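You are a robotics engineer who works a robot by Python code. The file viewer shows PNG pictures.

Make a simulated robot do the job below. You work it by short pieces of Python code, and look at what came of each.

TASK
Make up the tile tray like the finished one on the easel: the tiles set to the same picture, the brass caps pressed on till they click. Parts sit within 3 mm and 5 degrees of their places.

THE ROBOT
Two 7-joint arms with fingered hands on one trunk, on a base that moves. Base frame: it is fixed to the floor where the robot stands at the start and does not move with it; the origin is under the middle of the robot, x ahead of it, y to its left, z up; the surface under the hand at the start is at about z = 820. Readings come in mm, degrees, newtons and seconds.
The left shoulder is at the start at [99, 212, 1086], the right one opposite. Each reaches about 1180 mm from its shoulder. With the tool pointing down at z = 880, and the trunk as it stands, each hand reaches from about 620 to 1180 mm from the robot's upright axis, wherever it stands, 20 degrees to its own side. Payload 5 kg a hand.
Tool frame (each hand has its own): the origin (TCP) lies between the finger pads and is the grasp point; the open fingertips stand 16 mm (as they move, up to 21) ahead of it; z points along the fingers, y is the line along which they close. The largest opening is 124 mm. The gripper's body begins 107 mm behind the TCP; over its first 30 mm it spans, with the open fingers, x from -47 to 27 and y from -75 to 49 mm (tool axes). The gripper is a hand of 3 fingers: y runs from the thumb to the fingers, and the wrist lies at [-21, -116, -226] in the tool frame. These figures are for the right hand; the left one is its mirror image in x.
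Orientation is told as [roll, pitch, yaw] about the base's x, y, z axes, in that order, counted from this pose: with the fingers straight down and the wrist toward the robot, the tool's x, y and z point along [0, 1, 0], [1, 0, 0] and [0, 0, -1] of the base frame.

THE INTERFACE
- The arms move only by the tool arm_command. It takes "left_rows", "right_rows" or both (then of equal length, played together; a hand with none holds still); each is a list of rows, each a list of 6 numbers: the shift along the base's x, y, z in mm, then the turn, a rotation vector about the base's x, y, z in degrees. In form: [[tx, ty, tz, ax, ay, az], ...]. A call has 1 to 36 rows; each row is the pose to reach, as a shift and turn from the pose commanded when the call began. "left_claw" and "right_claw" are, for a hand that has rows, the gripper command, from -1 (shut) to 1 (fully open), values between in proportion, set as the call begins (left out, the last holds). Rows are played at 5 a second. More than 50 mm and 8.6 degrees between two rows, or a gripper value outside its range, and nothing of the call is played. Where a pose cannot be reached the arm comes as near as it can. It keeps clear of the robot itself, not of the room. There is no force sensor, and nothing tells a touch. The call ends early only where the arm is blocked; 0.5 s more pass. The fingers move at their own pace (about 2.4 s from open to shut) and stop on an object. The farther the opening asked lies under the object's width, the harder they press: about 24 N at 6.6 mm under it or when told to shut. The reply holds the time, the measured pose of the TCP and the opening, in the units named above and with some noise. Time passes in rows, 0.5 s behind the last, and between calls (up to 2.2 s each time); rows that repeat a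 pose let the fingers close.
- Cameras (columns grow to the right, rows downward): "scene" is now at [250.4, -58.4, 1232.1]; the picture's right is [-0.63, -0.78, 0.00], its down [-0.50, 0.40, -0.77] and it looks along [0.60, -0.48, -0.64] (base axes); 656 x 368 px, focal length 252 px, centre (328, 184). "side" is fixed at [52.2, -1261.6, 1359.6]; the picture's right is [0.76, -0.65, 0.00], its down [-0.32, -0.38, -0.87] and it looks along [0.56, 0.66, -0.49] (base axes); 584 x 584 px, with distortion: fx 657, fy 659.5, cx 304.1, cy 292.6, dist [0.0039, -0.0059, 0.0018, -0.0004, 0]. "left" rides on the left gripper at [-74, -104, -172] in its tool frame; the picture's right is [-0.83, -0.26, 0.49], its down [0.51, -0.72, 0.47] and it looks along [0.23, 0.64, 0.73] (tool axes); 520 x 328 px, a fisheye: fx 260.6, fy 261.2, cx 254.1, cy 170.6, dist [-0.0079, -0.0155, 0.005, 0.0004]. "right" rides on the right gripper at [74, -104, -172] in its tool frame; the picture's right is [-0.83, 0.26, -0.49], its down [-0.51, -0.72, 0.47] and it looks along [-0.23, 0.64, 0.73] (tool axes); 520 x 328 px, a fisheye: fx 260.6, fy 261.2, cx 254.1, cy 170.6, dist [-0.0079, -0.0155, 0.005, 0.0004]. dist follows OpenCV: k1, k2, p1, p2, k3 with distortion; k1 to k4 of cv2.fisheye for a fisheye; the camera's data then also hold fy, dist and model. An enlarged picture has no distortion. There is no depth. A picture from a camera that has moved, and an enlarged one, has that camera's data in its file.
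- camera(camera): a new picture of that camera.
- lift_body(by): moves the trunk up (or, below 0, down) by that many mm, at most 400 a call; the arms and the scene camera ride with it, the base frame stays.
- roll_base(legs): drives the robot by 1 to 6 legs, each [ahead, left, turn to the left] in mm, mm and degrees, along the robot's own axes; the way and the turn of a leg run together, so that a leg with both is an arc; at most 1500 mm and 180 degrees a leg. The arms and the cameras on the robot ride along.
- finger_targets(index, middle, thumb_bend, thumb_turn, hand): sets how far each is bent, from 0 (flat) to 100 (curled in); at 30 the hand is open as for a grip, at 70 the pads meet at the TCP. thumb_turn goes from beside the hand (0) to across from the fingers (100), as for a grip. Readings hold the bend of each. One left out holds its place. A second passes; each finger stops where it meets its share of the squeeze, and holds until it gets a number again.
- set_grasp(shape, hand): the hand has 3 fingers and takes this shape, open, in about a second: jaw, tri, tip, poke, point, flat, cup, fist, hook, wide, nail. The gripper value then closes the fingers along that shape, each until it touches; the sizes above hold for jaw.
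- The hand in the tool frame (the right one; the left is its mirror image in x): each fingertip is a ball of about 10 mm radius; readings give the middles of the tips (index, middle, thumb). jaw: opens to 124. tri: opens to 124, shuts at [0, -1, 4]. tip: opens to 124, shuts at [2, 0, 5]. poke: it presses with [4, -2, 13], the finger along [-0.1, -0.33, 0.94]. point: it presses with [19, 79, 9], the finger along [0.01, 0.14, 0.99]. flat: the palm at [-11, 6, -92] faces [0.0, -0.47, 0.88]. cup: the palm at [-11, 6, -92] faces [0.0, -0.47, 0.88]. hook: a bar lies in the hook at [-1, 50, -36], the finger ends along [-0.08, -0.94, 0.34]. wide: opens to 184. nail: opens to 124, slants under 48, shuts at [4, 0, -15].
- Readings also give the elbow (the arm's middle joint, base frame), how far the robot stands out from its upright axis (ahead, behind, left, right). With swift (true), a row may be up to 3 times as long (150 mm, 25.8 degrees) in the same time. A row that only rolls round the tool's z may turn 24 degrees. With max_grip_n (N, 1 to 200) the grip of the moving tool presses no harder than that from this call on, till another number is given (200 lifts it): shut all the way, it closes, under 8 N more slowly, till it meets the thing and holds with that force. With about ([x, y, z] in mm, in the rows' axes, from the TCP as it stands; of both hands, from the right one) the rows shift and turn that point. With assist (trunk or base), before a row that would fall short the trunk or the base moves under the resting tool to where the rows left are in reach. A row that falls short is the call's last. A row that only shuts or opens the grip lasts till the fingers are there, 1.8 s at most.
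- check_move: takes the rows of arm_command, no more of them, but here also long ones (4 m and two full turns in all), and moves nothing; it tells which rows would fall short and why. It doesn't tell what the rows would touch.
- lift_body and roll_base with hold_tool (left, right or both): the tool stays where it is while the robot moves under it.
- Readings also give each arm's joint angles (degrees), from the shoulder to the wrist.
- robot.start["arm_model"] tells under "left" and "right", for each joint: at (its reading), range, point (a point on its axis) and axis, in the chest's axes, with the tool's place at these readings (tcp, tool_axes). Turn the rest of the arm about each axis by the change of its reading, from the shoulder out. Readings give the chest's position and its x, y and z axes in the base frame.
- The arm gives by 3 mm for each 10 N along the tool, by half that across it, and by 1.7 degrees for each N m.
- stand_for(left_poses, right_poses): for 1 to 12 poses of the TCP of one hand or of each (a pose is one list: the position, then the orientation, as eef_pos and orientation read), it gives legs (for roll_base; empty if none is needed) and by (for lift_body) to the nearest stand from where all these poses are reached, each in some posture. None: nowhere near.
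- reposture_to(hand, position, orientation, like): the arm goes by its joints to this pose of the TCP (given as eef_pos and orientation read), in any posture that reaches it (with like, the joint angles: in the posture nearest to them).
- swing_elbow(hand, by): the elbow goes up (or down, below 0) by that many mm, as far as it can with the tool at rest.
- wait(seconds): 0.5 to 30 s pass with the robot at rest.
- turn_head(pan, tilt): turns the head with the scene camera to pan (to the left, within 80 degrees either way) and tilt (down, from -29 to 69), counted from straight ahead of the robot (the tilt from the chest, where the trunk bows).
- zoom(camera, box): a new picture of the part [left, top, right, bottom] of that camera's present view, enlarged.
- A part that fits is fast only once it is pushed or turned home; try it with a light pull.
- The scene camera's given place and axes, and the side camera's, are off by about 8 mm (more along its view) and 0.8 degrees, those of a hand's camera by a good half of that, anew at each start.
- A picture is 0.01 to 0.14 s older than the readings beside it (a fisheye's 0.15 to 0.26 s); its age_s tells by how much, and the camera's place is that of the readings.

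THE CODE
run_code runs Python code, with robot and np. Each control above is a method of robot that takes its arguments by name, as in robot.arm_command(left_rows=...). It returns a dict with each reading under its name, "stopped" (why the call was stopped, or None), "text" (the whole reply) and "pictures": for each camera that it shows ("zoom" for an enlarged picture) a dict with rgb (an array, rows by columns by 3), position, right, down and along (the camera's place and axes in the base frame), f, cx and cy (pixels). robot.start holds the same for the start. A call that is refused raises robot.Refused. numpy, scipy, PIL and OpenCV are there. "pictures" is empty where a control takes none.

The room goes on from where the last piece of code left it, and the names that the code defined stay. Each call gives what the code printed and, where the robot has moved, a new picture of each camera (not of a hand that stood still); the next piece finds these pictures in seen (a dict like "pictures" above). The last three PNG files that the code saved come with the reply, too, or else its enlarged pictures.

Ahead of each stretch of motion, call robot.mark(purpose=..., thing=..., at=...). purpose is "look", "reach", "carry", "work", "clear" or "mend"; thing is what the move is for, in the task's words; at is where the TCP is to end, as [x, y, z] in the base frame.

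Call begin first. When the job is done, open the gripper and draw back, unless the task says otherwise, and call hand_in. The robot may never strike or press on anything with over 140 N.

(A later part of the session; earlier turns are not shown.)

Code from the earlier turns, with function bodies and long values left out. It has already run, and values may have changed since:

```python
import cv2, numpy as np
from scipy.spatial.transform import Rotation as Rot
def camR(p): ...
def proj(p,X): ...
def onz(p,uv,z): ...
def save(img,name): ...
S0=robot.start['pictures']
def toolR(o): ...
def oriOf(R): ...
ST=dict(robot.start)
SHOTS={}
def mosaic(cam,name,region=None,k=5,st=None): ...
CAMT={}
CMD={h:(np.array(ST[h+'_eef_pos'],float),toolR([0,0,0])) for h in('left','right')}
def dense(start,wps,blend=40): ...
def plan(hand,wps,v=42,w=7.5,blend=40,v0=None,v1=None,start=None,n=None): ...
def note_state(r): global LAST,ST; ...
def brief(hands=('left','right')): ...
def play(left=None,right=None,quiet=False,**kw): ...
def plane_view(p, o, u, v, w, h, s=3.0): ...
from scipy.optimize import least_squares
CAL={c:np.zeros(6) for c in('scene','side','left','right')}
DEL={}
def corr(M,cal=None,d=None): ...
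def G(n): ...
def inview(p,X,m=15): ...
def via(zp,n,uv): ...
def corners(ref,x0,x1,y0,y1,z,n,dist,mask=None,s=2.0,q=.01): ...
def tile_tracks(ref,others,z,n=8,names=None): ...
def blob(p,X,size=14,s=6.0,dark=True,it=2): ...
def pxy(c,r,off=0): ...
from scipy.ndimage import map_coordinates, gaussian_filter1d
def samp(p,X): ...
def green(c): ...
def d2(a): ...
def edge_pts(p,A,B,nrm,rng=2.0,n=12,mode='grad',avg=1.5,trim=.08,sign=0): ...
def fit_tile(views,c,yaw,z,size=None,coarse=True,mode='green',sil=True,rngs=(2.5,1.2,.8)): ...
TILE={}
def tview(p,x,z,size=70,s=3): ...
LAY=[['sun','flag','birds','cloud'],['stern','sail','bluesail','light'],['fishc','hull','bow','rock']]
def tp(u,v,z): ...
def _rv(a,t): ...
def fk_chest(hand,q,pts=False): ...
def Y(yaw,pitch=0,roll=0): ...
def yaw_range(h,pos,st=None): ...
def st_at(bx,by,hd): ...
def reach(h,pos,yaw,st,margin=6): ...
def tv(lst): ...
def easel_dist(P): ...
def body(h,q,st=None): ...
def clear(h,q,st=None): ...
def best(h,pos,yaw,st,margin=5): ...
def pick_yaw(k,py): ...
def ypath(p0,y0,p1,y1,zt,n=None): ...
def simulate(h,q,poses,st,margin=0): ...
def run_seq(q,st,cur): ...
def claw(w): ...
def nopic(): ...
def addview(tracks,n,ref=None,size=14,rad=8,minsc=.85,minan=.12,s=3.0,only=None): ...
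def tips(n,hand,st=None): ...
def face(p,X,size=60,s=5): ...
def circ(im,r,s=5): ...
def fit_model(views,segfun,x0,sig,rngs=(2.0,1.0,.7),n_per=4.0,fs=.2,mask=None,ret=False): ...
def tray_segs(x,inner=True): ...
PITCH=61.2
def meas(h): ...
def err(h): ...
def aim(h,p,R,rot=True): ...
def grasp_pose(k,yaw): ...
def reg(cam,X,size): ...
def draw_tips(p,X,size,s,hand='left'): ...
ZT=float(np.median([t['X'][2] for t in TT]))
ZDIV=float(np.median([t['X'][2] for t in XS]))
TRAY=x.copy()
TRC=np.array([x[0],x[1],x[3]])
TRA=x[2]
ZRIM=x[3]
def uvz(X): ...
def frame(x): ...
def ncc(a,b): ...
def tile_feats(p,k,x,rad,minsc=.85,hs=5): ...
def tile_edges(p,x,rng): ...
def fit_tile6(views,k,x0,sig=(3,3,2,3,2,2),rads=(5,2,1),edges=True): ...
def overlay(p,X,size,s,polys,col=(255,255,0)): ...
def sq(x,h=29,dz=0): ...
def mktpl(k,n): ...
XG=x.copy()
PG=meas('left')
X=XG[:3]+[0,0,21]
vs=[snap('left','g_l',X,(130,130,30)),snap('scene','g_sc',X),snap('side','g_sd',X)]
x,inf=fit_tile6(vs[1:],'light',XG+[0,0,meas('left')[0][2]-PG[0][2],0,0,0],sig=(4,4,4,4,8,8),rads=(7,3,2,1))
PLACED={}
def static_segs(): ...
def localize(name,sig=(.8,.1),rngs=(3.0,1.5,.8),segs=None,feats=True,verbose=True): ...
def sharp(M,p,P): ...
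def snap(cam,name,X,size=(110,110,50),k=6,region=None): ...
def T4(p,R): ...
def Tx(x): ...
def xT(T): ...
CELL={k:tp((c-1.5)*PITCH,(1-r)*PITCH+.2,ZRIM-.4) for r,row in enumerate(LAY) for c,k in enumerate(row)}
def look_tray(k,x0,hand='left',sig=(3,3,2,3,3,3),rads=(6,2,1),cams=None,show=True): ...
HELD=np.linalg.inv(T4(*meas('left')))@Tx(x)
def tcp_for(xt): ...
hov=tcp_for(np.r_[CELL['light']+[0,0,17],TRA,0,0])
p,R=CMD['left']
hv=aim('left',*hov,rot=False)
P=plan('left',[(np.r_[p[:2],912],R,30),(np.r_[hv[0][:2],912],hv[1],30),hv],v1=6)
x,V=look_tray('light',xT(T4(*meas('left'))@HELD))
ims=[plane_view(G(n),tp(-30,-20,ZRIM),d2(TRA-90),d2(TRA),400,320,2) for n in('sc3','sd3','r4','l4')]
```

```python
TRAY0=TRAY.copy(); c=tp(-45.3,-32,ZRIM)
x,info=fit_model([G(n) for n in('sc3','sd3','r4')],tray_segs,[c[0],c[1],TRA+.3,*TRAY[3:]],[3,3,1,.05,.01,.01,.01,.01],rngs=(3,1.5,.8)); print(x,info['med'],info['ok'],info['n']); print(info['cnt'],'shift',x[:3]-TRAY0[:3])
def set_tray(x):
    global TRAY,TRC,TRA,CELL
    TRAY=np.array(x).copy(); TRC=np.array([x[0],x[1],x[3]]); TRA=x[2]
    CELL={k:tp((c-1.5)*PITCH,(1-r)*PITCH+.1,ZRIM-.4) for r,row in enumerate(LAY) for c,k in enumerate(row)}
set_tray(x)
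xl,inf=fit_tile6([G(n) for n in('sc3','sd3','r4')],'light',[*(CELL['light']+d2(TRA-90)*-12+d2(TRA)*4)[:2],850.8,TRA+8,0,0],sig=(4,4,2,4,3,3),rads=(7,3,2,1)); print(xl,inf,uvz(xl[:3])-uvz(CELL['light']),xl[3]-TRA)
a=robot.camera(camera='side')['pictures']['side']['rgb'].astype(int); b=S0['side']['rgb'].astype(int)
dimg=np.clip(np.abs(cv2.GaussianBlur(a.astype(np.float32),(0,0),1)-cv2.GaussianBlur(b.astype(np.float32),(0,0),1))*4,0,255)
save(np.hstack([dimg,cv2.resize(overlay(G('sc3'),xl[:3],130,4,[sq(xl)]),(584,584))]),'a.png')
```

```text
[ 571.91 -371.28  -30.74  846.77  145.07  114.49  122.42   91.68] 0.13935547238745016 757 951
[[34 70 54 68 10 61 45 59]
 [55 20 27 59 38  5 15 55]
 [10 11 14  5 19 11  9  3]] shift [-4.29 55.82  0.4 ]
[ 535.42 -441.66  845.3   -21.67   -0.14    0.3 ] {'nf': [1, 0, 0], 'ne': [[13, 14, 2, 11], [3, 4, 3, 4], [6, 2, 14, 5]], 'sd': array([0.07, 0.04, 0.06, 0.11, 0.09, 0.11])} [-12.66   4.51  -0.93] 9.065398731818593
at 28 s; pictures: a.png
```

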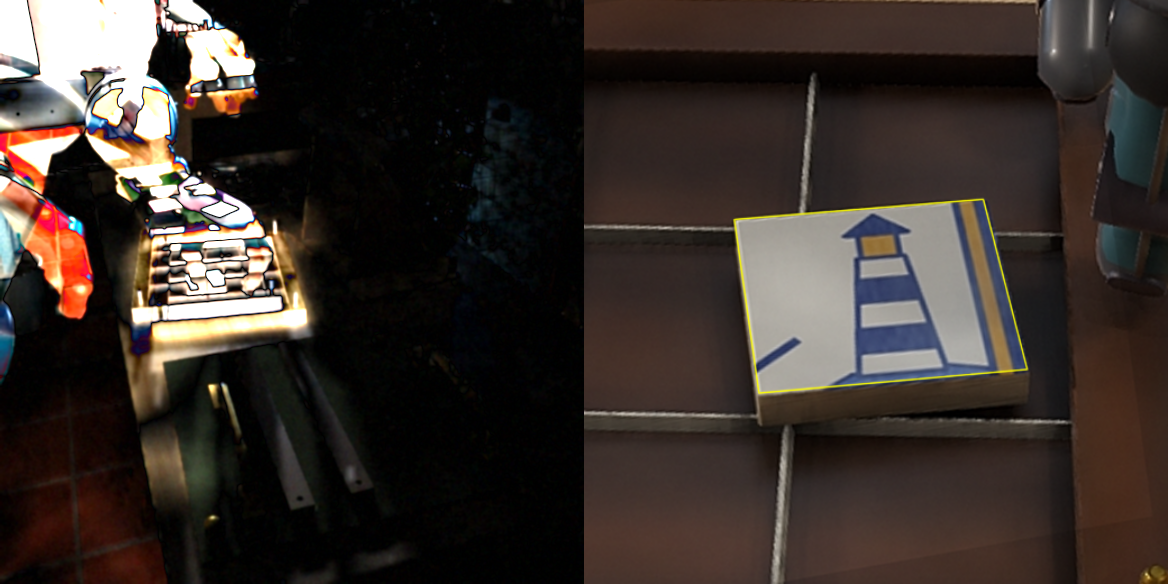

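```python
p=G('sc3'); X=onz(p,proj(p,xl[:3]),850.8)[0]
xl,inf=fit_tile6([G(n) for n in('sc3','sd3','r4','l4')],'light',[*X,xl[3],0,0],sig=(4,4,2,4,3,3),rads=(5,3,2,1)); print(xl,inf,uvz(xl[:3])-uvz(CELL['light']),xl[3]-TRA)
save(np.hstack([overlay(G(n),xl[:3],110,3.5,[sq(xl)]) for n in('sc3','sd3','r4','l4')]),'a.png')
# re-check the plan for the shifted tray
st=dict(ST)
for k in TILE:
    dl=(TRA-TILE[k][2]+180)%360-180; o=[]
    for py in(TRA-90,TRA,TRA+90):
        pk=(py-dl+240)%360-240
        a=best('left',np.r_[TILE[k][:2],850],pk,st); b=best('left',CELL[k]+[0,0,20],py,st)
        if a is not None and b is not None: o.append(f'{pk:.0f}->{py:.0f} ({a},{b})')
    print('  ',k,o)
```

```text
[ 529.88 -439.06  850.57  -21.91   -0.52   -0.57] {'nf': [22, 7, 0, 0], 'ne': [[1, 13, 2, 12], [11, 4, 9, 0], [0, 2, 0, 1], [2, 1, 1, 2]], 'sd': array([0.05, 0.04, 0.05, 0.12, 0.1 , 0.11])} [-12.06  -1.58   4.34] 8.824245780809733
   birds ['-106->-31 (261,78)', '-16->59 (254,86)']
   fishc ['59->-121 (187,183)', '-211->-31 (239,156)', '-121->59 (249,168)']
   sun ['-18->-121 (199,62)', '72->-31 (104,49)', '-198->59 (176,52)']
   stern ['-102->-121 (56,123)', '-12->-31 (49,100)', '78->59 (-18,110)']
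   hull ['75->-121 (9,182)', '-195->-31 (77,173)']
   bluesail ['76->-121 (239,132)', '-194->-31 (305,133)', '-104->59 (288,144)']
   cloud ['73->-121 (125,92)', '-197->-31 (181,94)', '-107->59 (185,116)']
   bow ['99->-121 (32,190)', '-171->-31 (100,190)']
   sail ['-15->-121 (345,123)', '75->-31 (261,116)', '-195->59 (307,127)']
   flag ['-204->-121 (204,63)', '-114->-31 (246,63)', '-24->59 (251,69)']
   light ['-107->-121 (207,149)', '-17->-31 (202,149)', '73->59 (142,168)']
   rock ['-18->-121 (160,204)', '72->-31 (126,207)']
at 28 s; pictures: a.png
```

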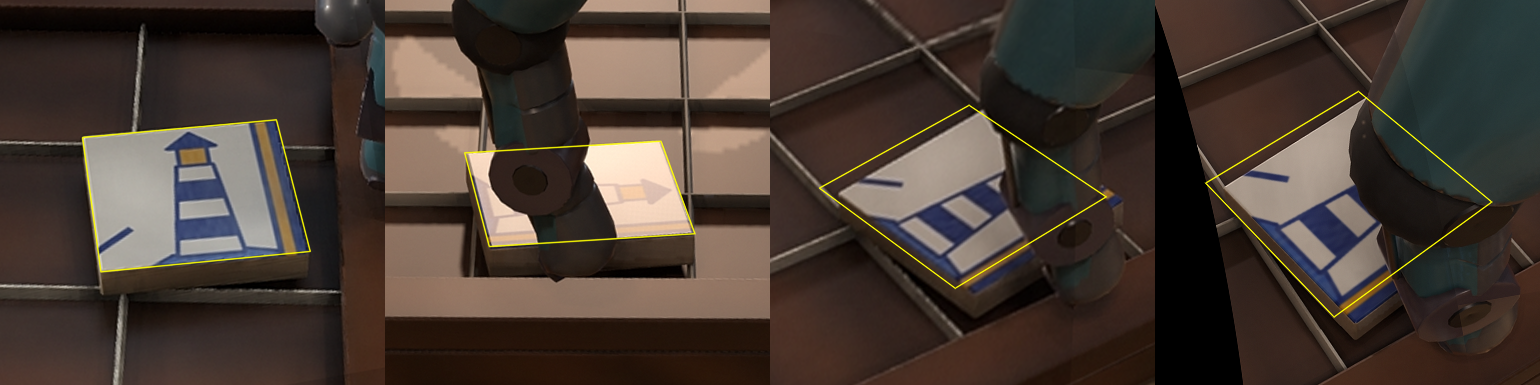

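```python
for n in('sc3','sd3','r4','l4'):
    x,info=fit_model([G(n)],tray_segs,TRAY,[8,8,1,.01,.01,.01,.01,.01],rngs=(7,3,1.5,.8)); print(n,SHOTS[n]['age_s'],x[:3],info['ok'],info['n'])
robot.mark(purpose='mend',thing='lighthouse tile',at=ST['left_eef_pos'])
r=robot.wait(seconds=1.0); note_state(r); brief(['left'])
mosaic('scene','sc3',[200,110,500,290]); mosaic('side','sd3',[110,190,330,340]); mosaic('right','r4',[0,0,200,160]); mosaic('left','l4',[60,100,400,328])
for n in('sc3','sd3','r4','l4'):
    x,info=fit_model([G(n)],tray_segs,TRAY,[8,8,1,.01,.01,.01,.01,.01],rngs=(7,3,1.5,.8)); print(n,SHOTS[n]['age_s'],x[:3],info['ok'],info['n'])
save(np.hstack([overlay(G(n),xl[:3],110,3.5,[sq(xl)]) for n in('sc3','sd3','r4','l4')]),'a.png')
```

```text
sc3 0.035 [ 571.86 -371.29  -30.73] 404 428
sd3 0.029 [ 572.09 -370.92  -30.73] 282 357
r4 0.195 [ 572.38 -375.28  -30.7 ] 240 278
l4 0.215 [ 572.94 -375.15  -30.43] 112 137
t=28.8 left pos [528.1, -506.4, 870.8] ori [0.2, -0.3, -33.2] w 42.9 | err [ 0.6 -1.2  1.1] [0.3 0.  0.1] q [121, 36, -83, 118, 51, -91, 81]
sc3 0.034 [ 571.9  -371.22  -30.73] 402 426
sd3 0.028 [ 572.09 -370.94  -30.74] 270 348
r4 0.194 [ 572.35 -370.91  -30.73] 228 284
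l4 0.214 [ 572.49 -369.17  -30.51] 114 152
at 29 s; pictures: scene, side, a.png
```

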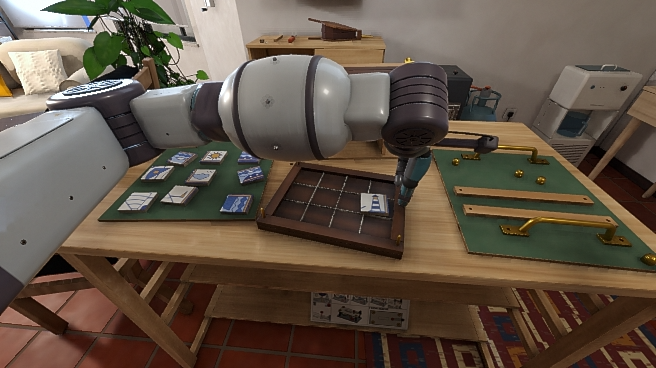

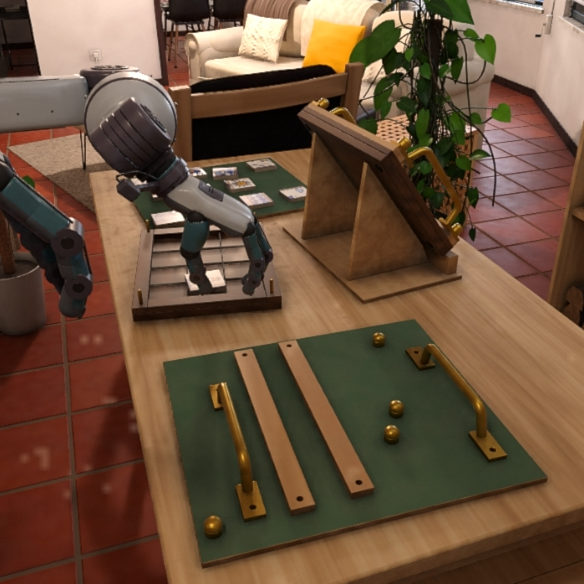

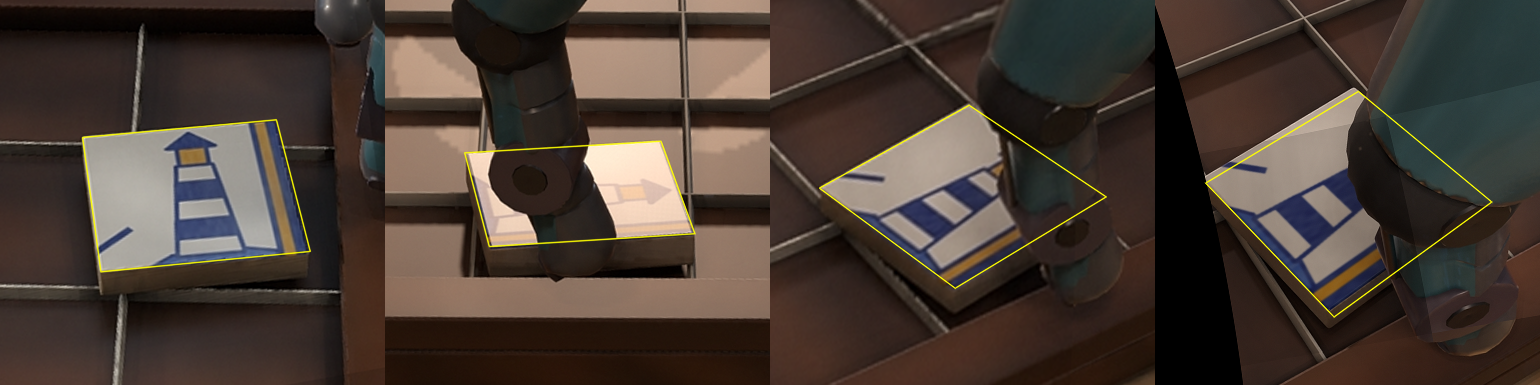

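```python
x,info=fit_model([G(n) for n in('sc3','sd3','r4')],tray_segs,TRAY,[3,3,1,.05,.01,.01,.01,.01],rngs=(1.5,.8)); set_tray(x); print(x)
yaw=xl[3]; g=(np.r_[xl[:2],850.7+.3+5]+d2(yaw)*.7+d2(yaw-90)*3,Y(yaw)); a=aim('left',*g); p,R=CMD['left']
P=plan('left',[(p+[0,12,10],R,10),(np.r_[a[0][:2],882],a[1],12),a],v=25,v1=4)
robot.mark(purpose='mend',thing='lighthouse tile',at=g[0].round().tolist())
r=play(left=P,left_claw=claw(72)); print(len(P),np.array(ST['left_eef_pos'])-g[0],ST['left_fingertips'])
a=aim('left',*g); a=(np.r_[CMD['left'][0][:2],a[0][2]],CMD['left'][1])
r=play(left=[a,a,a],left_claw=claw(44),max_grip_n=5); print(np.array(ST['left_eef_pos'])-g[0],ST['left_fingertips'],ST['left_bend'])
x,V=look_tray('light',xl)
```

```text
[ 571.96 -371.2   -30.71  846.82  145.07  114.48  122.41   91.68]
t=30.9 left pos [528.1, -441.7, 856.3] ori [-0.1, -0.3, -21.7] w 69.5 | err [-0.7 -0.8  1.4] [ 0.1 -0.2  0.3] q [119, 41, -84, 124, 50, -98, 92]
8 [-1.31  0.4   0.3 ] [[-8.7, 45.3, 4.5], [16.9, 46.0, 4.9], [0.5, -46.1, 2.6]]
t=32.3 left pos [528.2, -441.9, 856.0] ori [-0.1, -0.2, -21.7] w 54.8 | err [-0.6 -1.   1.4] [ 0.1 -0.1  0.3] q [119, 41, -84, 124, 50, -98, 92]
[-1.21  0.2   0.  ] [[-8.9, 35.9, 4.6], [15.8, 36.9, 3.8], [-0.7, -38.4, 3.1]] [53.0, 53.0, 52.0, 100.0]
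  h_l d [ 0.79 -0.3  -0.63  0.03  0.01 -0.04] edges [26 27  0  0 60 20  0  0] feats 0
  h_sc d [-0.05  0.18 -0.06  0.03 -0.01 -0.02] edges [76 53 49 92 25 53 51 72] feats 0
  h_sd d [-0.05  0.02  0.02 -0.   -0.01 -0.  ] edges [76 71 33 72 46 81 30 41] feats 0
light off u,v,z [-11.94  -1.27   4.42] yaw 9.14 tilt [-0.31 -0.32] {'nf': [19, 0, 19], 'ne': [[14, 9, 2, 4], [1, 8, 0, 6], [14, 3, 14, 0]], 'sd': array([0.05, 0.04, 0.05, 0.12, 0.11, 0.08])}
at 32 s; pictures: scene, left, side, a.png
```

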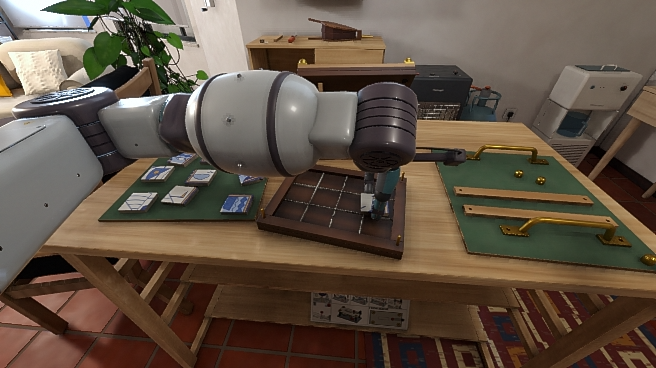

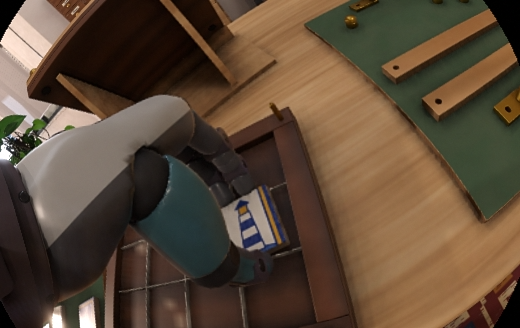

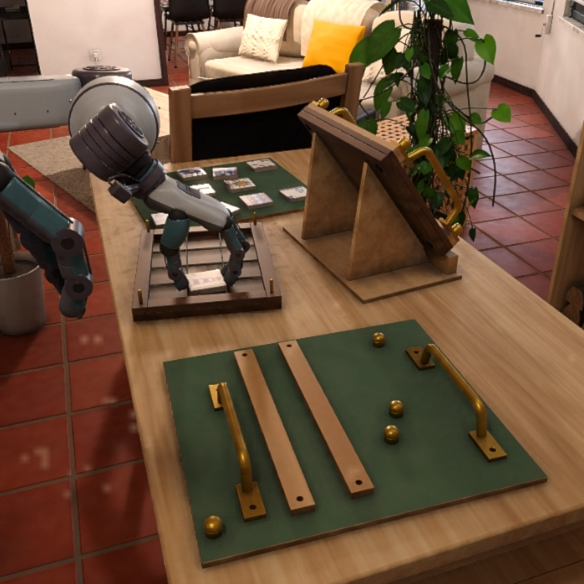

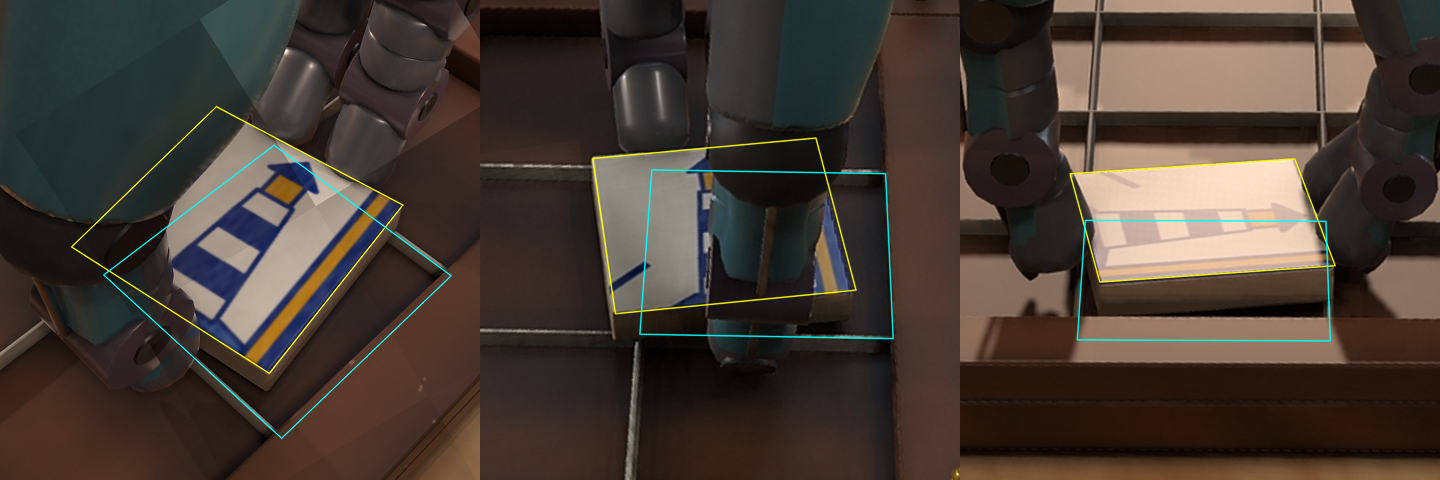

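```python
def moved_by(xf,xt,hand='left'):
    """command pose that takes the held thing from xf to xt"""
    D=Tx(xt)@np.linalg.inv(Tx(xf)); T=D@T4(*CMD[hand]); return T[:3,3],T[:3,:3]
REF=dict(p=G('h_l'),x=x.copy(),st=dict(ST))
def creep(k,name='h_l'):
    q=dict(REF['p']); q['rgb']=SHOTS[name]['rgb']
    a,_=fit_tile6([REF['p']],k,REF['x'],sig=(.02,.02,3,3,3,3),rads=(2,1),edges=False); b,inf=fit_tile6([q],k,REF['x'],sig=(.02,.02,3,3,3,3),rads=(4,2,1),edges=False)
    print('in hand since t',REF['st']['t'],'dz,yaw,tilts',(b-a)[2:].round(2),inf['nf'],ST['left_fingertips'])
xt=np.r_[CELL['light'][:2],x[2]+2.5,TRA,x[4],x[5]]; tg=moved_by(x,xt); p,R=CMD['left']
P=plan('left',[(p+[0,0,4],R,3),(tg[0]+[0,0,1.5],tg[1],3),tg],v=6,w=3.5,v0=2,v1=1.5); print(len(P))
robot.mark(purpose='mend',thing='lighthouse tile',at=tg[0].round().tolist())
r=play(left=P)
x,V=look_tray('light',xt); creep('light')
```

```text
7
t=34.2 left pos [524.5, -452.3, 859.1] ori [-0.2, -0.1, -31.2] w 54.3 | err [ 1.  -0.7  2. ] [ 0.  -0.  -0.1] q [119, 42, -83, 124, 50, -92, 84]
  h_l d [ 0.84 -0.16  0.48 -0.01 -0.   -0.11] edges [60 20  0  0 13  8  0  5] feats 0
  h_sc d [ 0.03  0.25  0.    0.04 -0.01 -0.02] edges [76 65 52 93 36 65 59 77] feats 0
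  h_sd d [-0.04  0.03  0.03 -0.   -0.01 -0.  ] edges [76 71 29 75 31 81 27 43] feats 0
light off u,v,z [-0.78  0.03  6.29] yaw -0.67 tilt [-0.58 -0.29] {'nf': [19, 1, 1], 'ne': [[14, 9, 4, 6], [11, 4, 2, 6], [14, 0, 14, 0]], 'sd': array([0.05, 0.03, 0.04, 0.11, 0.11, 0.08])}
in hand since t 32.3 dz,yaw,tilts [-0.32 -0.15 -0.5   0.01] [19] [[-8.9, 35.9, 4.6], [15.8, 37.0, 5.3], [-0.7, -38.4, 3.1]]
at 34 s; pictures: scene, left, side, a.png
```

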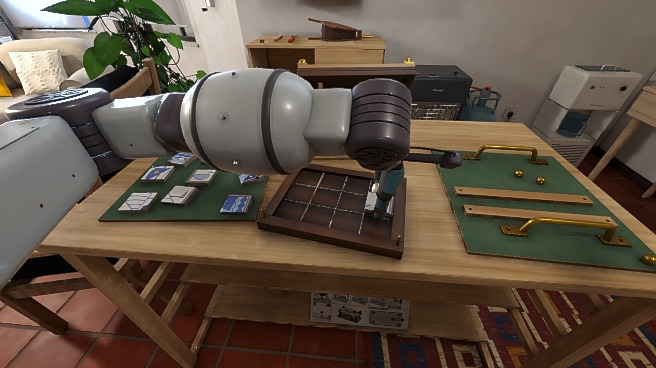

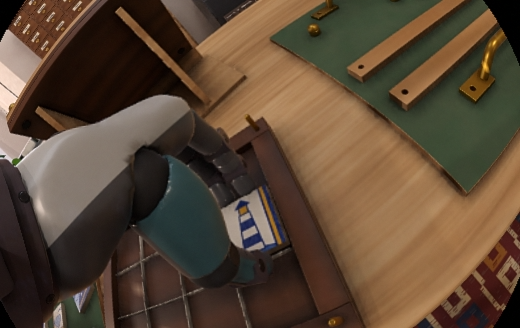

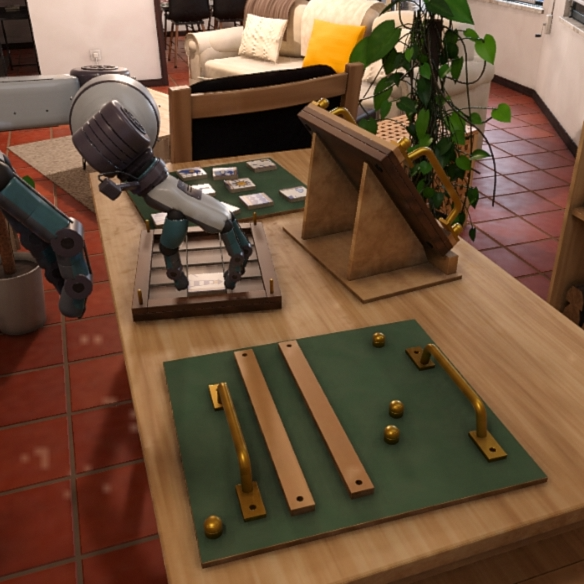

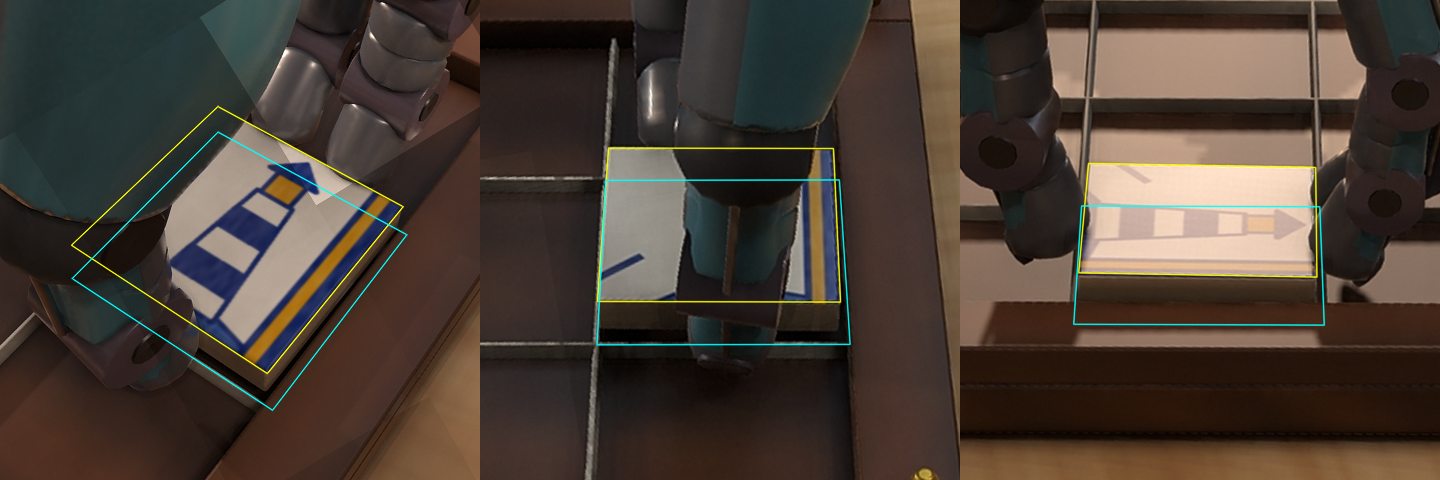

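```python
def cell_target(k):
    r_,c_=[(r,c) for r,row in enumerate(LAY) for c,kk in enumerate(row) if kk==k][0]
    return CELL[k]+d2(TRA-90)*(.3 if c_==3 else -.3 if c_==0 else 0)+d2(TRA)*(.3 if r_==0 else -.3 if r_==2 else 0)
xt=np.r_[cell_target('light'),TRA,x[4],x[5]]; tg=moved_by(x,xt); dz=x[2]-xt[2]
P=[(tg[0]+[0,0,dz*f],tg[1]) for f in(1,.8,.45,.15,0)]
robot.mark(purpose='carry',thing='lighthouse tile',at=tg[0].round().tolist())
r=play(left=P)
x,V=look_tray('light',xt); creep('light')
```

```text
t=35.5 left pos [523.2, -453.2, 851.4] ori [-0.1, -0.2, -30.7] w 54.3 | err [ 0.2 -0.7  0.6] [ 0.1 -0.1 -0.2] q [120, 42, -84, 124, 50, -91, 85]
  h_l d [ 1.37 -0.7  -0.08  0.05 -0.01 -0.12] edges [17 20  0  0 50 17  0  3] feats 0
  h_sc d [ 0.04  0.18 -0.01  0.03 -0.01 -0.02] edges [76 53 48 94 16 62 54 73] feats 0
  h_sd d [-0.05  0.03  0.02 -0.   -0.01 -0.  ] edges [76 71 26 69 48 81 21 37] feats 0
light off u,v,z [0.93 0.03 0.78] yaw 0.06 tilt [-0.7  -0.32] {'nf': [19, 0, 16], 'ne': [[1, 8, 1, 6], [0, 4, 0, 6], [14, 2, 14, 0]], 'sd': array([0.06, 0.04, 0.05, 0.12, 0.11, 0.09])}
in hand since t 32.3 dz,yaw,tilts [-0.32 -0.21 -0.43 -0.01] [19] [[-8.9, 35.9, 4.6], [15.8, 37.0, 5.3], [-0.7, -38.4, 3.1]]
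at 36 s; pictures: scene, left, side, a.png
```

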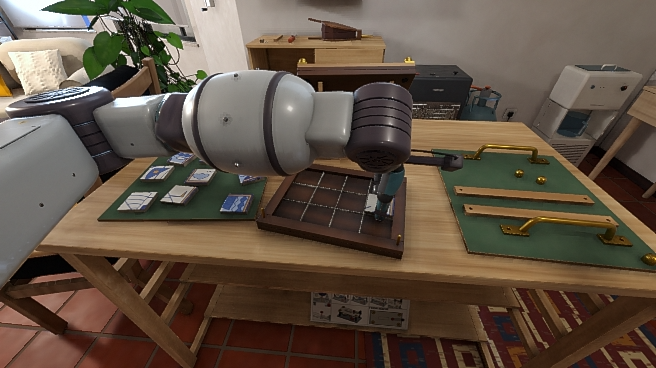

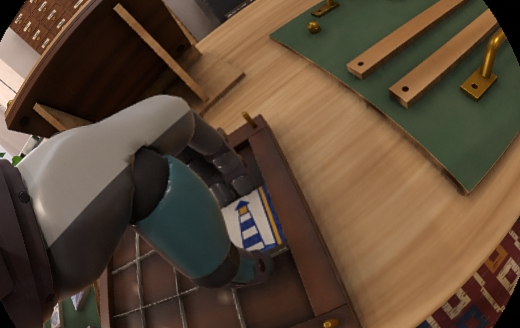

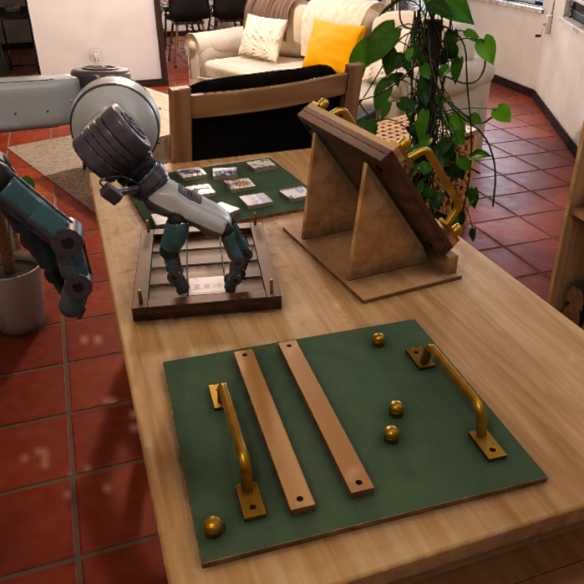

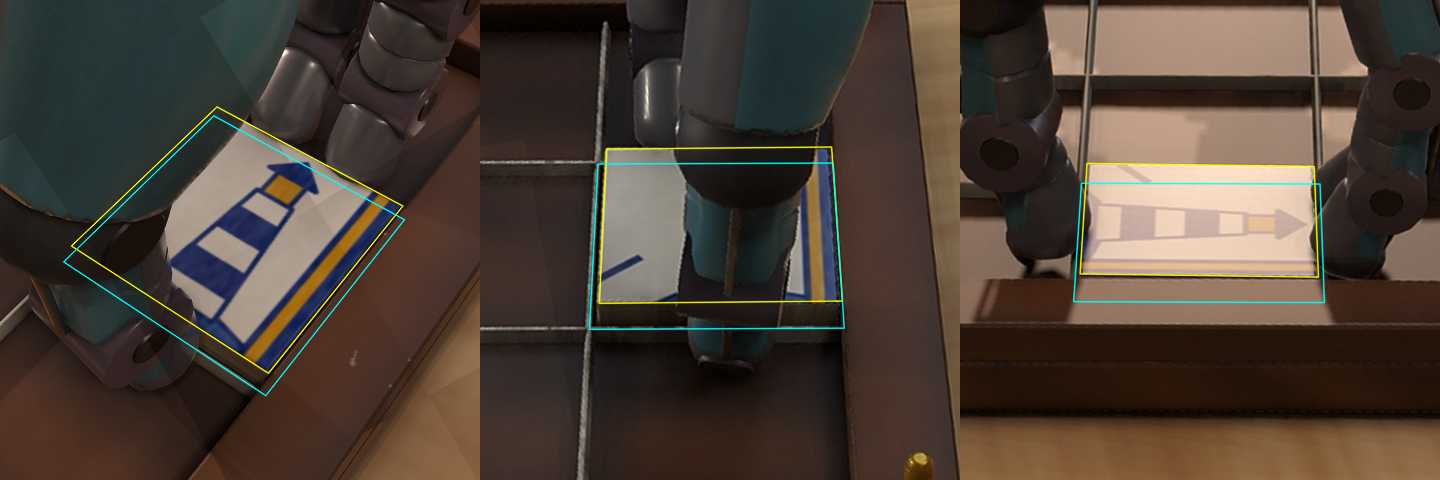

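```python
BIAS={'left':np.array([.5,-.55,1.1]),'right':np.zeros(3)}
def cmd_for(h,p,R): return np.array(p,float)-BIAS[h],R
MOUNT={}
for h,ns in(('left',['l0','l1','l2','l3']),('right',['r0','r1','r2','r3'])):
    U,_,Vt=np.linalg.svd(np.mean([camR(SHOTS[n])@toolR(SHOTS[n]['st'][h+'_orientation']) for n in ns],0)); C=U@Vt; c=CAL[h]
    MOUNT[h]=(CAMT[h]['t']+C.T@c[:3],Rot.from_rotvec(np.radians(c[3:])).as_matrix().T@C)
def true_tcp(p,h):
    t,C=MOUNT[h]; R=camR(p).T@C; return p['position']-R@t,R
ONMAT={k:np.r_[TILE[k][:2],ZT,TILE[k][2],0,0] for k in TILE if k!='light'}
def loc_on(name,known,segs=None,sig=(1.2,.15),rngs=(4,1.5,.8)):
    """hand camera pose from tiles whose poses are known"""
    M=SHOTS[name]; d=np.zeros(6); sg=np.array([sig[0]]*3+[sig[1]]*3)
    for rng in rngs:
        p=corr(M,d=d); C=camR(p); F=[]
        for k,xk in known.items():
            o,u,v,n=frame(xk)
            if not inview(p,o) or not sharp(M,p,o) or np.linalg.norm(o-p['position'])>400: continue
            for a,X in tile_feats(p,k,xk,rng,minsc=.9): w=C@(X-p['position']); F.append((o+a[0]*u+a[1]*v,w/np.linalg.norm(w),k))
        if len(F)<3: print('no tiles seen'); return G(name)
        FX=np.array([f[0] for f in F]); FD=np.array([f[1] for f in F]); fs=.6 if rng>2 else .2
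        def f(v):
            q=corr(M,d=v); r=np.cross(FX-q['position'],FD@camR(q)).ravel(); return np.r_[np.sign(r)*fs*np.sqrt(np.log1p((r/fs)**2))/.3,v/sg]
        s=least_squares(f,d); d=s.x
    DEL[name]=d; from collections import Counter; print(' ',name,'d',d.round(2),dict(Counter(f[2] for f in F)))
    return G(name)
def pins(): return [tp(a*134.3,b*100.6,870.6) for a in(-1,1) for b in(-1,1)]
def path_clear(poses,held=None,hand='left',open_w=72):
    """least clearance of fingertips (and the held tile) to the pins"""
    D,_=dense(CMD[hand],[(p,R,0) for p,R in poses]); w=(58 if held is not None else open_w)/2+9; m=1e9; sg=1 if hand=='left' else -1
    loc=[[-8*sg,w,5],[16*sg,w,5],[0,-w,5],[-8*sg,w+10,-18],[16*sg,w+10,-18],[0,-w-8,-18]]; rad=[11,11,11,13,13,14]
    if held is not None:
        for a in np.linspace(-29,29,7):
            for b in(-29,29): loc+=[[a,b,16],[b,a,16]]; rad+=[1,1]
    loc=np.array(loc,float); rad=np.array(rad); PN=np.array(pins())
    for p,R in D[::4]:
        W=p+BIAS[hand]+loc@R.T; dxy=np.linalg.norm(W[:,None,:2]-PN[None,:,:2],axis=2)-2.5; dz=W[:,2:]-870.6
        m=min(m,(np.hypot(np.maximum(dxy,0),np.maximum(dz,0))-rad[:,None]).min())
    return round(float(m),1)
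def yaw_of(R): v=R[:,1]; return np.degrees(np.arctan2(v[1],v[0]))
YAW={'left':yaw_of(CMD['left'][1])}
def arc(h,p1,R1,y1,zt,b0=18,b1=18,v=45,w=8.4,v0=4,v1=4,via=None):
    """up, across (turning on the way) and down"""
    p0,R0_=CMD[h]; y0=YAW[h]; p1=np.array(p1,float)
    W=[(np.r_[p0[:2],zt],R0_,b0)]+([(np.r_[via,zt],R0_,120)] if via is not None else [])+[(np.r_[p1[:2],zt],R0_,b1),(p1,R0_)]
    D,_=dense((p0,R0_),W); P=np.array([d[0] for d in D]); s=np.r_[0,np.cumsum(np.linalg.norm(np.diff(P,axis=0),axis=1))]
    ss=np.linspace(0,s[-1],161); P=np.c_[[np.interp(ss,s,P[:,i]) for i in range(3)]].T
    sa=max(0,min(zt,888)-p0[2]); sb=s[-1]-max(0,min(zt,888)-p1[2]); f=np.clip((ss-sa)/(sb-sa),0,1); f=gaussian_filter1d(f,2,mode='nearest'); f=(f-f[0])/(f[-1]-f[0])
    e0=Rot.from_matrix(Y(y0).T@R0_).as_rotvec(); e1=Rot.from_matrix(Y(y1).T@R1).as_rotvec()
    Rs=[Y(y0+(y1-y0)*t)@Rot.from_rotvec(e0*(1-t)+e1*t).as_matrix() for t in f]
    c=np.maximum(np.diff(ss)/v,np.abs(np.diff(f))*abs(y1-y0)/w)+1e-9; S=np.r_[0,np.cumsum(c)]; L=S[-1]; u0=v0/v; u1=v1/v
    x=np.linspace(0,L,800); vel=np.minimum(1,np.minimum(np.sqrt(u0**2+2*.3*np.maximum(x-u0*.5,0)),np.sqrt(u1**2+2*.22*np.maximum(L-x-u1,0))))
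    Tt=np.r_[0,np.cumsum(np.diff(x)/((vel[1:]+vel[:-1])/2))]; N=int(np.ceil(Tt[-1])); out=[]
    for j in range(1,N+1):
        xi=np.interp(np.interp(Tt[-1]*j/N,Tt,x),S,np.arange(len(S))); i=min(int(xi),len(S)-2); t=xi-i
        out.append((P[i]*(1-t)+P[i+1]*t,Rot.from_rotvec(Rot.from_matrix(Rs[i+1]@Rs[i].T).as_rotvec()*t).as_matrix()@Rs[i]))
    out[-1]=(p1,R1)
    return out
NAME=dict(light='lighthouse tile',sail='big-sail tile',bow='bow tile',stern='stern tile',birds='birds tile',bluesail='blue-sail tile',hull='hull tile',sun='sun tile',cloud='cloud tile',fishc='fish corner tile',flag='flag tile',rock='rock corner tile')
SEQ={'sail':(-15,-90),'bow':(-171,0),'stern':(-12,0),'birds':(-16,90),'bluesail':(76,-90),'hull':(-195,0),'sun':(-18,-90),'cloud':(-107,90),'fishc':(59,-90),'flag':(-114,0),'rock':(-18,-90)}
ZPICK=843.6
def pick_pose(k):
    y=ONMAT[k][3]; y+=90*round((SEQ[k][0]-y)/90)
    return np.r_[ONMAT[k][:2],ZPICK]+d2(y)*.7-d2(y+90)*2,Y(y),y
def plan_pick(k,zt=900,**kw):
    p,R,y=pick_pose(k); c=cmd_for('left',p+[0,0,.3],R)
    P=[CMD['left']]+arc('left',c[0],c[1],y,zt,**kw)
    print(k,len(P),'rows, pins',path_clear(P),'sim',simulate('left',np.array(ST['left_joint angles']),P,ST))
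    return P
P=plan_pick('sail'); 
for p,R in P: print(p.round(1),round(yaw_of(R),1))
print(true_tcp(G('h_l'),'left')[0]-CMD['left'][0],oriOf(true_tcp(G('h_l'),'left')[1]),oriOf(CMD['left'][1]))
print(true_tcp(G('l3'),'left')[0],SHOTS['l3']['st']['left_eef_pos'])
nopic()
```

```text
sail 20 rows, pins 14.5 sim (array([117.16, 107.98, -85.51, 127.72,  62.31, -58.45,  49.61]), 0.1, 148, 165, 6)
[ 523.  -452.5  850.8] -30.5
[ 523.  -452.5  856.5] -30.5
[ 523.  -452.5  873.9] -30.4
[ 526.6 -441.6  899.1] -30.0
[ 539.9 -401.3  900. ] -28.8
[ 553.9 -358.9  900. ] -27.5
[ 567.9 -316.5  900. ] -26.2
[ 581.9 -274.1  900. ] -25.0
[ 595.9 -231.7  900. ] -23.7
[ 609.9 -189.3  900. ] -22.4
[ 623.8 -146.9  900. ] -21.2
[ 637.8 -104.5  900. ] -19.9
[651.8 -62.1 900. ] -18.6
[665.8 -19.7 900. ] -17.3
[679.8  22.6 900. ] -16.1
[691.6  58.5 898.5] -15.0
[694.5  67.3 874.1] -14.6
[694.5  67.3 855.5] -14.6
[694.5  67.3 846.8] -14.6
[694.5  67.3 842.8] -14.6
[ 0.48 -0.8   0.01] [ -0.26  -0.17 -30.61] [ -0.24  -0.11 -30.45]
[658.48 -86.61 847.64] [658.5, -86.3, 847.8]
at 36 s; pictures: n.png
```

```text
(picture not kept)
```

```python
def arc(h,p1,R1,y1,zt,b0=18,b1=18,v=46,w=8.4,v0=3,v1=3,via=None,zturn=888,a0=9,a1=3.6):
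    """up, across (turning on the way) and down; a0, a1: mm a row squared"""
    p0,R0_=CMD[h]; y0=YAW[h]; p1=np.array(p1,float)
    W=[(np.r_[p0[:2],zt],R0_,b0)]+([(np.r_[via,zt],R0_,120)] if via is not None else [])+[(np.r_[p1[:2],zt],R0_,b1),(p1,R0_)]
    D,_=dense((p0,R0_),W); P=np.array([d[0] for d in D]); s=np.r_[0,np.cumsum(np.linalg.norm(np.diff(P,axis=0),axis=1))]
    ss=np.linspace(0,s[-1],241); P=np.c_[[np.interp(ss,s,P[:,i]) for i in range(3)]].T
    sa=max(0,min(zt,zturn)-p0[2]); sb=s[-1]-max(0,min(zt,zturn)-p1[2]); f=np.clip((ss-sa)/(sb-sa),0,1); f=gaussian_filter1d(f,3,mode='nearest'); f=(f-f[0])/(f[-1]-f[0])
    e0=Rot.from_matrix(Y(y0).T@R0_).as_rotvec(); e1=Rot.from_matrix(Y(y1).T@R1).as_rotvec()
    Rs=[Y(y0+(y1-y0)*t)@Rot.from_rotvec(e0*(1-t)+e1*t).as_matrix() for t in f]
    sm=(ss[1:]+ss[:-1])/2; rem=np.maximum(s[-1]-sm-v1*.7,0); dd=zt-p1[2]
    vel=np.minimum(v,np.minimum(np.sqrt(v0**2+2*a0*np.maximum(sm-v0*.5,0)),np.sqrt(v1**2+2*a1*np.minimum(rem,dd)+2*12*np.maximum(rem-dd,0))))
    Tt=np.r_[0,np.cumsum(np.maximum(np.diff(ss)/vel,np.abs(np.diff(f))*abs(y1-y0)/w))]; N=int(np.ceil(Tt[-1])); out=[]
    for j in range(1,N+1):
        xi=np.interp(Tt[-1]*j/N,Tt,np.arange(len(Tt))); i=min(int(xi),len(Tt)-2); t=xi-i
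        out.append((P[i]*(1-t)+P[i+1]*t,Rot.from_rotvec(Rot.from_matrix(Rs[i+1]@Rs[i].T).as_rotvec()*t).as_matrix()@Rs[i]))
    out[-1]=(p1,R1)
    return out
def seat(k,x0=None,show=False):
    """where a tile lies in the tray, from the head and side cameras; also the tray itself"""
    c=np.r_[TRC[:2],850]; V=[snap('scene','h_sc',c,(350,350,30)),snap('side','h_sd',c,(350,350,30))]
    xt,info=fit_model(V,tray_segs,TRAY,[3,3,1,.3,.01,.01,.01,.01],rngs=(2.5,1.2,.8)); print('tray moved',(xt-TRAY)[:4].round(2),info['ok'],'/',info['n'])
    if np.abs(xt-TRAY)[:2].max()>.6 or abs(xt[2]-TRAY[2])>.2: print('  TRAY UPDATED'); set_tray(np.r_[xt[:3],TRAY[3:]])
    V=[localize('h_sc',(.5,.03),verbose=False),localize('h_sd',(.05,.005),verbose=False)]
    x,inf=fit_tile6(V,k,np.r_[CELL[k],TRA,0,0] if x0 is None else x0,(2,2,3,3,4,4),(6,3,2,1)); e=uvz(x[:3])-uvz(CELL[k])
    print(k,'lies off u,v,z',e.round(2),'yaw',round((x[3]-TRA+180)%360-180,2),'tilt',x[4:].round(2),inf['nf'],inf['ne']); PLACED[k]=x
    return [overlay(p,CELL[k],120,3,[sq(x)]) for p in V]
def at_pick(k):
    snap('left','p_l',None,region=[190,20,440,328]); p=loc_on('p_l',ONMAT); tpos,tR=true_tcp(p,'left'); g=pick_pose(k)
    print('true tcp - wanted',(tpos-g[0]).round(2),'ori',oriOf(tR).round(1),'true - cmd',(tpos-CMD['left'][0]).round(2),'reading - true',(np.array(ST['left_eef_pos'])-tpos).round(2),ST['left_fingertips'])
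    return tpos,tR,overlay(p,ONMAT[k][:3],120,3,[sq(ONMAT[k])])
def go_pick(k,P=None,prev=None,w=71):
    P=P or plan_pick(k); g=pick_pose(k)
    robot.mark(purpose='reach',thing=NAME[k],at=g[0].round().tolist())
    play(left=P,left_claw=claw(w)); YAW['left']=g[2]
    global TTCP
    ims=seat(prev) if prev else []
    tpos,tR,im=at_pick(k); TTCP=(tpos,tR)
    save(np.hstack(ims+[im]),'a.png')
go_pick('sail',prev='light')
```

```text
sail 23 rows, pins 14.5 sim (array([117.19, 107.98, -85.54, 127.72,  62.31, -58.46,  49.61]), 0.3, 148, 165, 6)
t=41.4 left pos [694.3, 65.7, 844.3] ori [0.1, 0.2, -14.6] w 71.4 | err [-0.2 -1.6  1.5] [ 0.1  0.2 -0. ] q [116, 108, -85, 128, 62, -59, 50]
tray moved [ 0.09 -0.08 -0.06 -0.09] 800 / 929
light lies off u,v,z [ 0.54 -0.61  0.25] yaw -0.3 tilt [-0.25 -0.59] [22, 13] [[0, 14, 14, 3], [14, 6, 14, 3]]
  p_l d [-1.83 -1.32 -1.82 -0.   -0.11  0.02] {'fishc': 28, 'sun': 30, 'hull': 24, 'bluesail': 1, 'cloud': 18, 'bow': 29, 'sail': 8, 'flag': 5}
true tcp - wanted [0.01 0.73 1.71] ori [  0.1  -0.  -14.5] true - cmd [0.51 0.18 2.51] reading - true [-0.75 -1.82 -1.01] [[-9.0, 44.6, 5.0], [16.2, 46.2, 5.1], [-0.2, -45.4, 3.6]]
at 41 s; pictures: scene, left, side, a.png
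```

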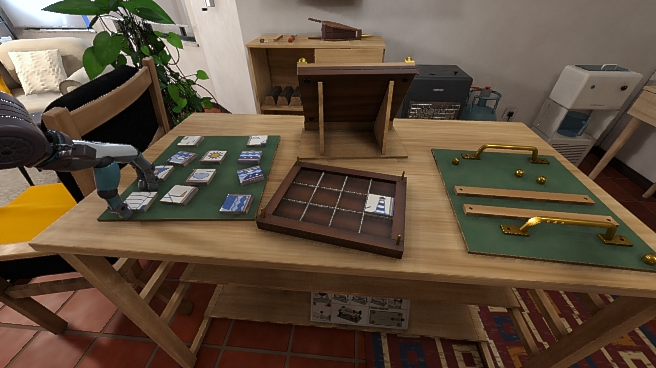

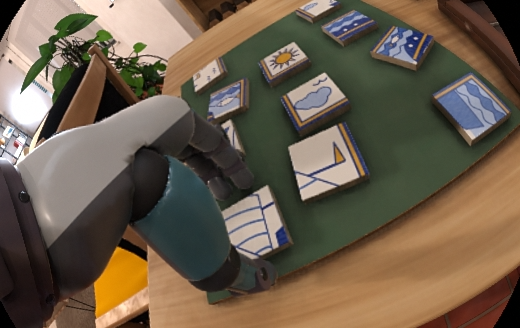

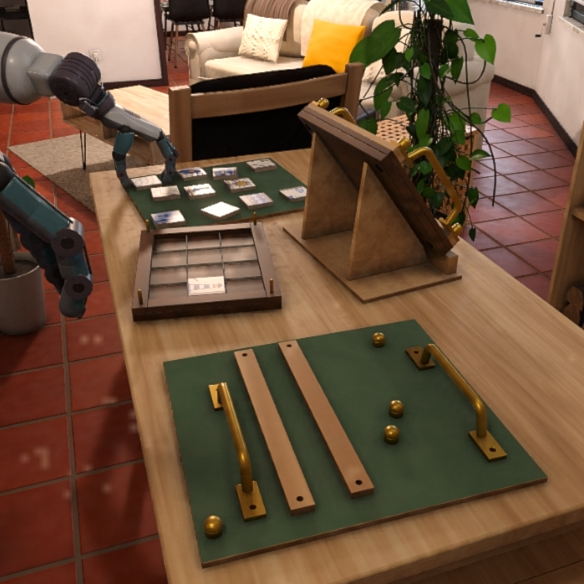

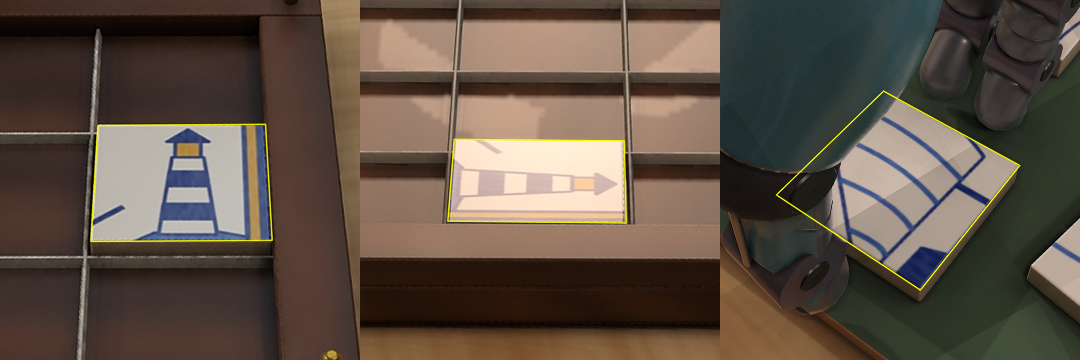

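```python
def grip(k,dz=None,f=5):
    global HELD,REF,TTCP
    g=pick_pose(k); p,R=CMD['left']; dz=float(np.clip(g[0][2]-TTCP[0][2],-3,1.5)) if dz is None else dz
    a=(p+[0,0,dz],R)
    robot.mark(purpose='reach',thing=NAME[k],at=g[0].round().tolist())
    play(left=[a,a,a],left_claw=claw(44),max_grip_n=f)
    snap('left','p_l',None,region=[190,20,440,328]); others={a:b for a,b in ONMAT.items() if a!=k}
    pv=loc_on('p_l',others); tpos,tR=true_tcp(pv,'left'); TTCP=(tpos,tR)
    x,inf=fit_tile6([pv],k,ONMAT[k],sig=(3,3,.05,3,.1,.1),rads=(5,2,1))
    tp_=np.array(ST['left_fingertips']); h=(tpos+tp_@tR.T)[:,2]-ZT
    print('tcp z',tpos[2].round(2),'true-cmd',(tpos-CMD['left'][0]).round(2),'tile shift',(x-ONMAT[k])[:4].round(2),inf['nf'],inf['ne'],'tips',tp_.tolist(),'span',round((tp_[0,1]+tp_[1,1])/2-tp_[2,1],1),'h',h.round(1))
    HELD=np.linalg.inv(T4(tpos,tR))@Tx(x); REF=dict(p=pv,x=x.copy(),st=dict(ST))
    save(overlay(pv,x[:3],120,3,[sq(x)]),'a.png')
grip('sail',dz=-1.3)
```

```text
t=42.5 left pos [694.1, 65.9, 844.1] ori [0.0, -0.1, -14.5] w 56.2 | err [-0.4 -1.4  2.6] [-0.  -0.1  0.1] q [116, 108, -85, 128, 62, -58, 50]
  p_l d [ 1.03  0.24  1.01  0.17 -0.2  -0.06] {'fishc': 28, 'sun': 30, 'hull': 23, 'bluesail': 1, 'cloud': 18, 'bow': 29, 'flag': 5}
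tcp z 842.37 true-cmd [ 0.54 -0.51  0.87] tile shift [ 1.63 -0.2  -0.01  1.06] [8] [[11, 1, 4, 11]] tips [[-8.8, 39.3, 4.8], [15.3, 38.1, 3.3], [-0.2, -37.0, 3.4]] span 75.7 h [-0.7  0.8  0.2]
at 42 s; pictures: scene, left, side, a.png
```

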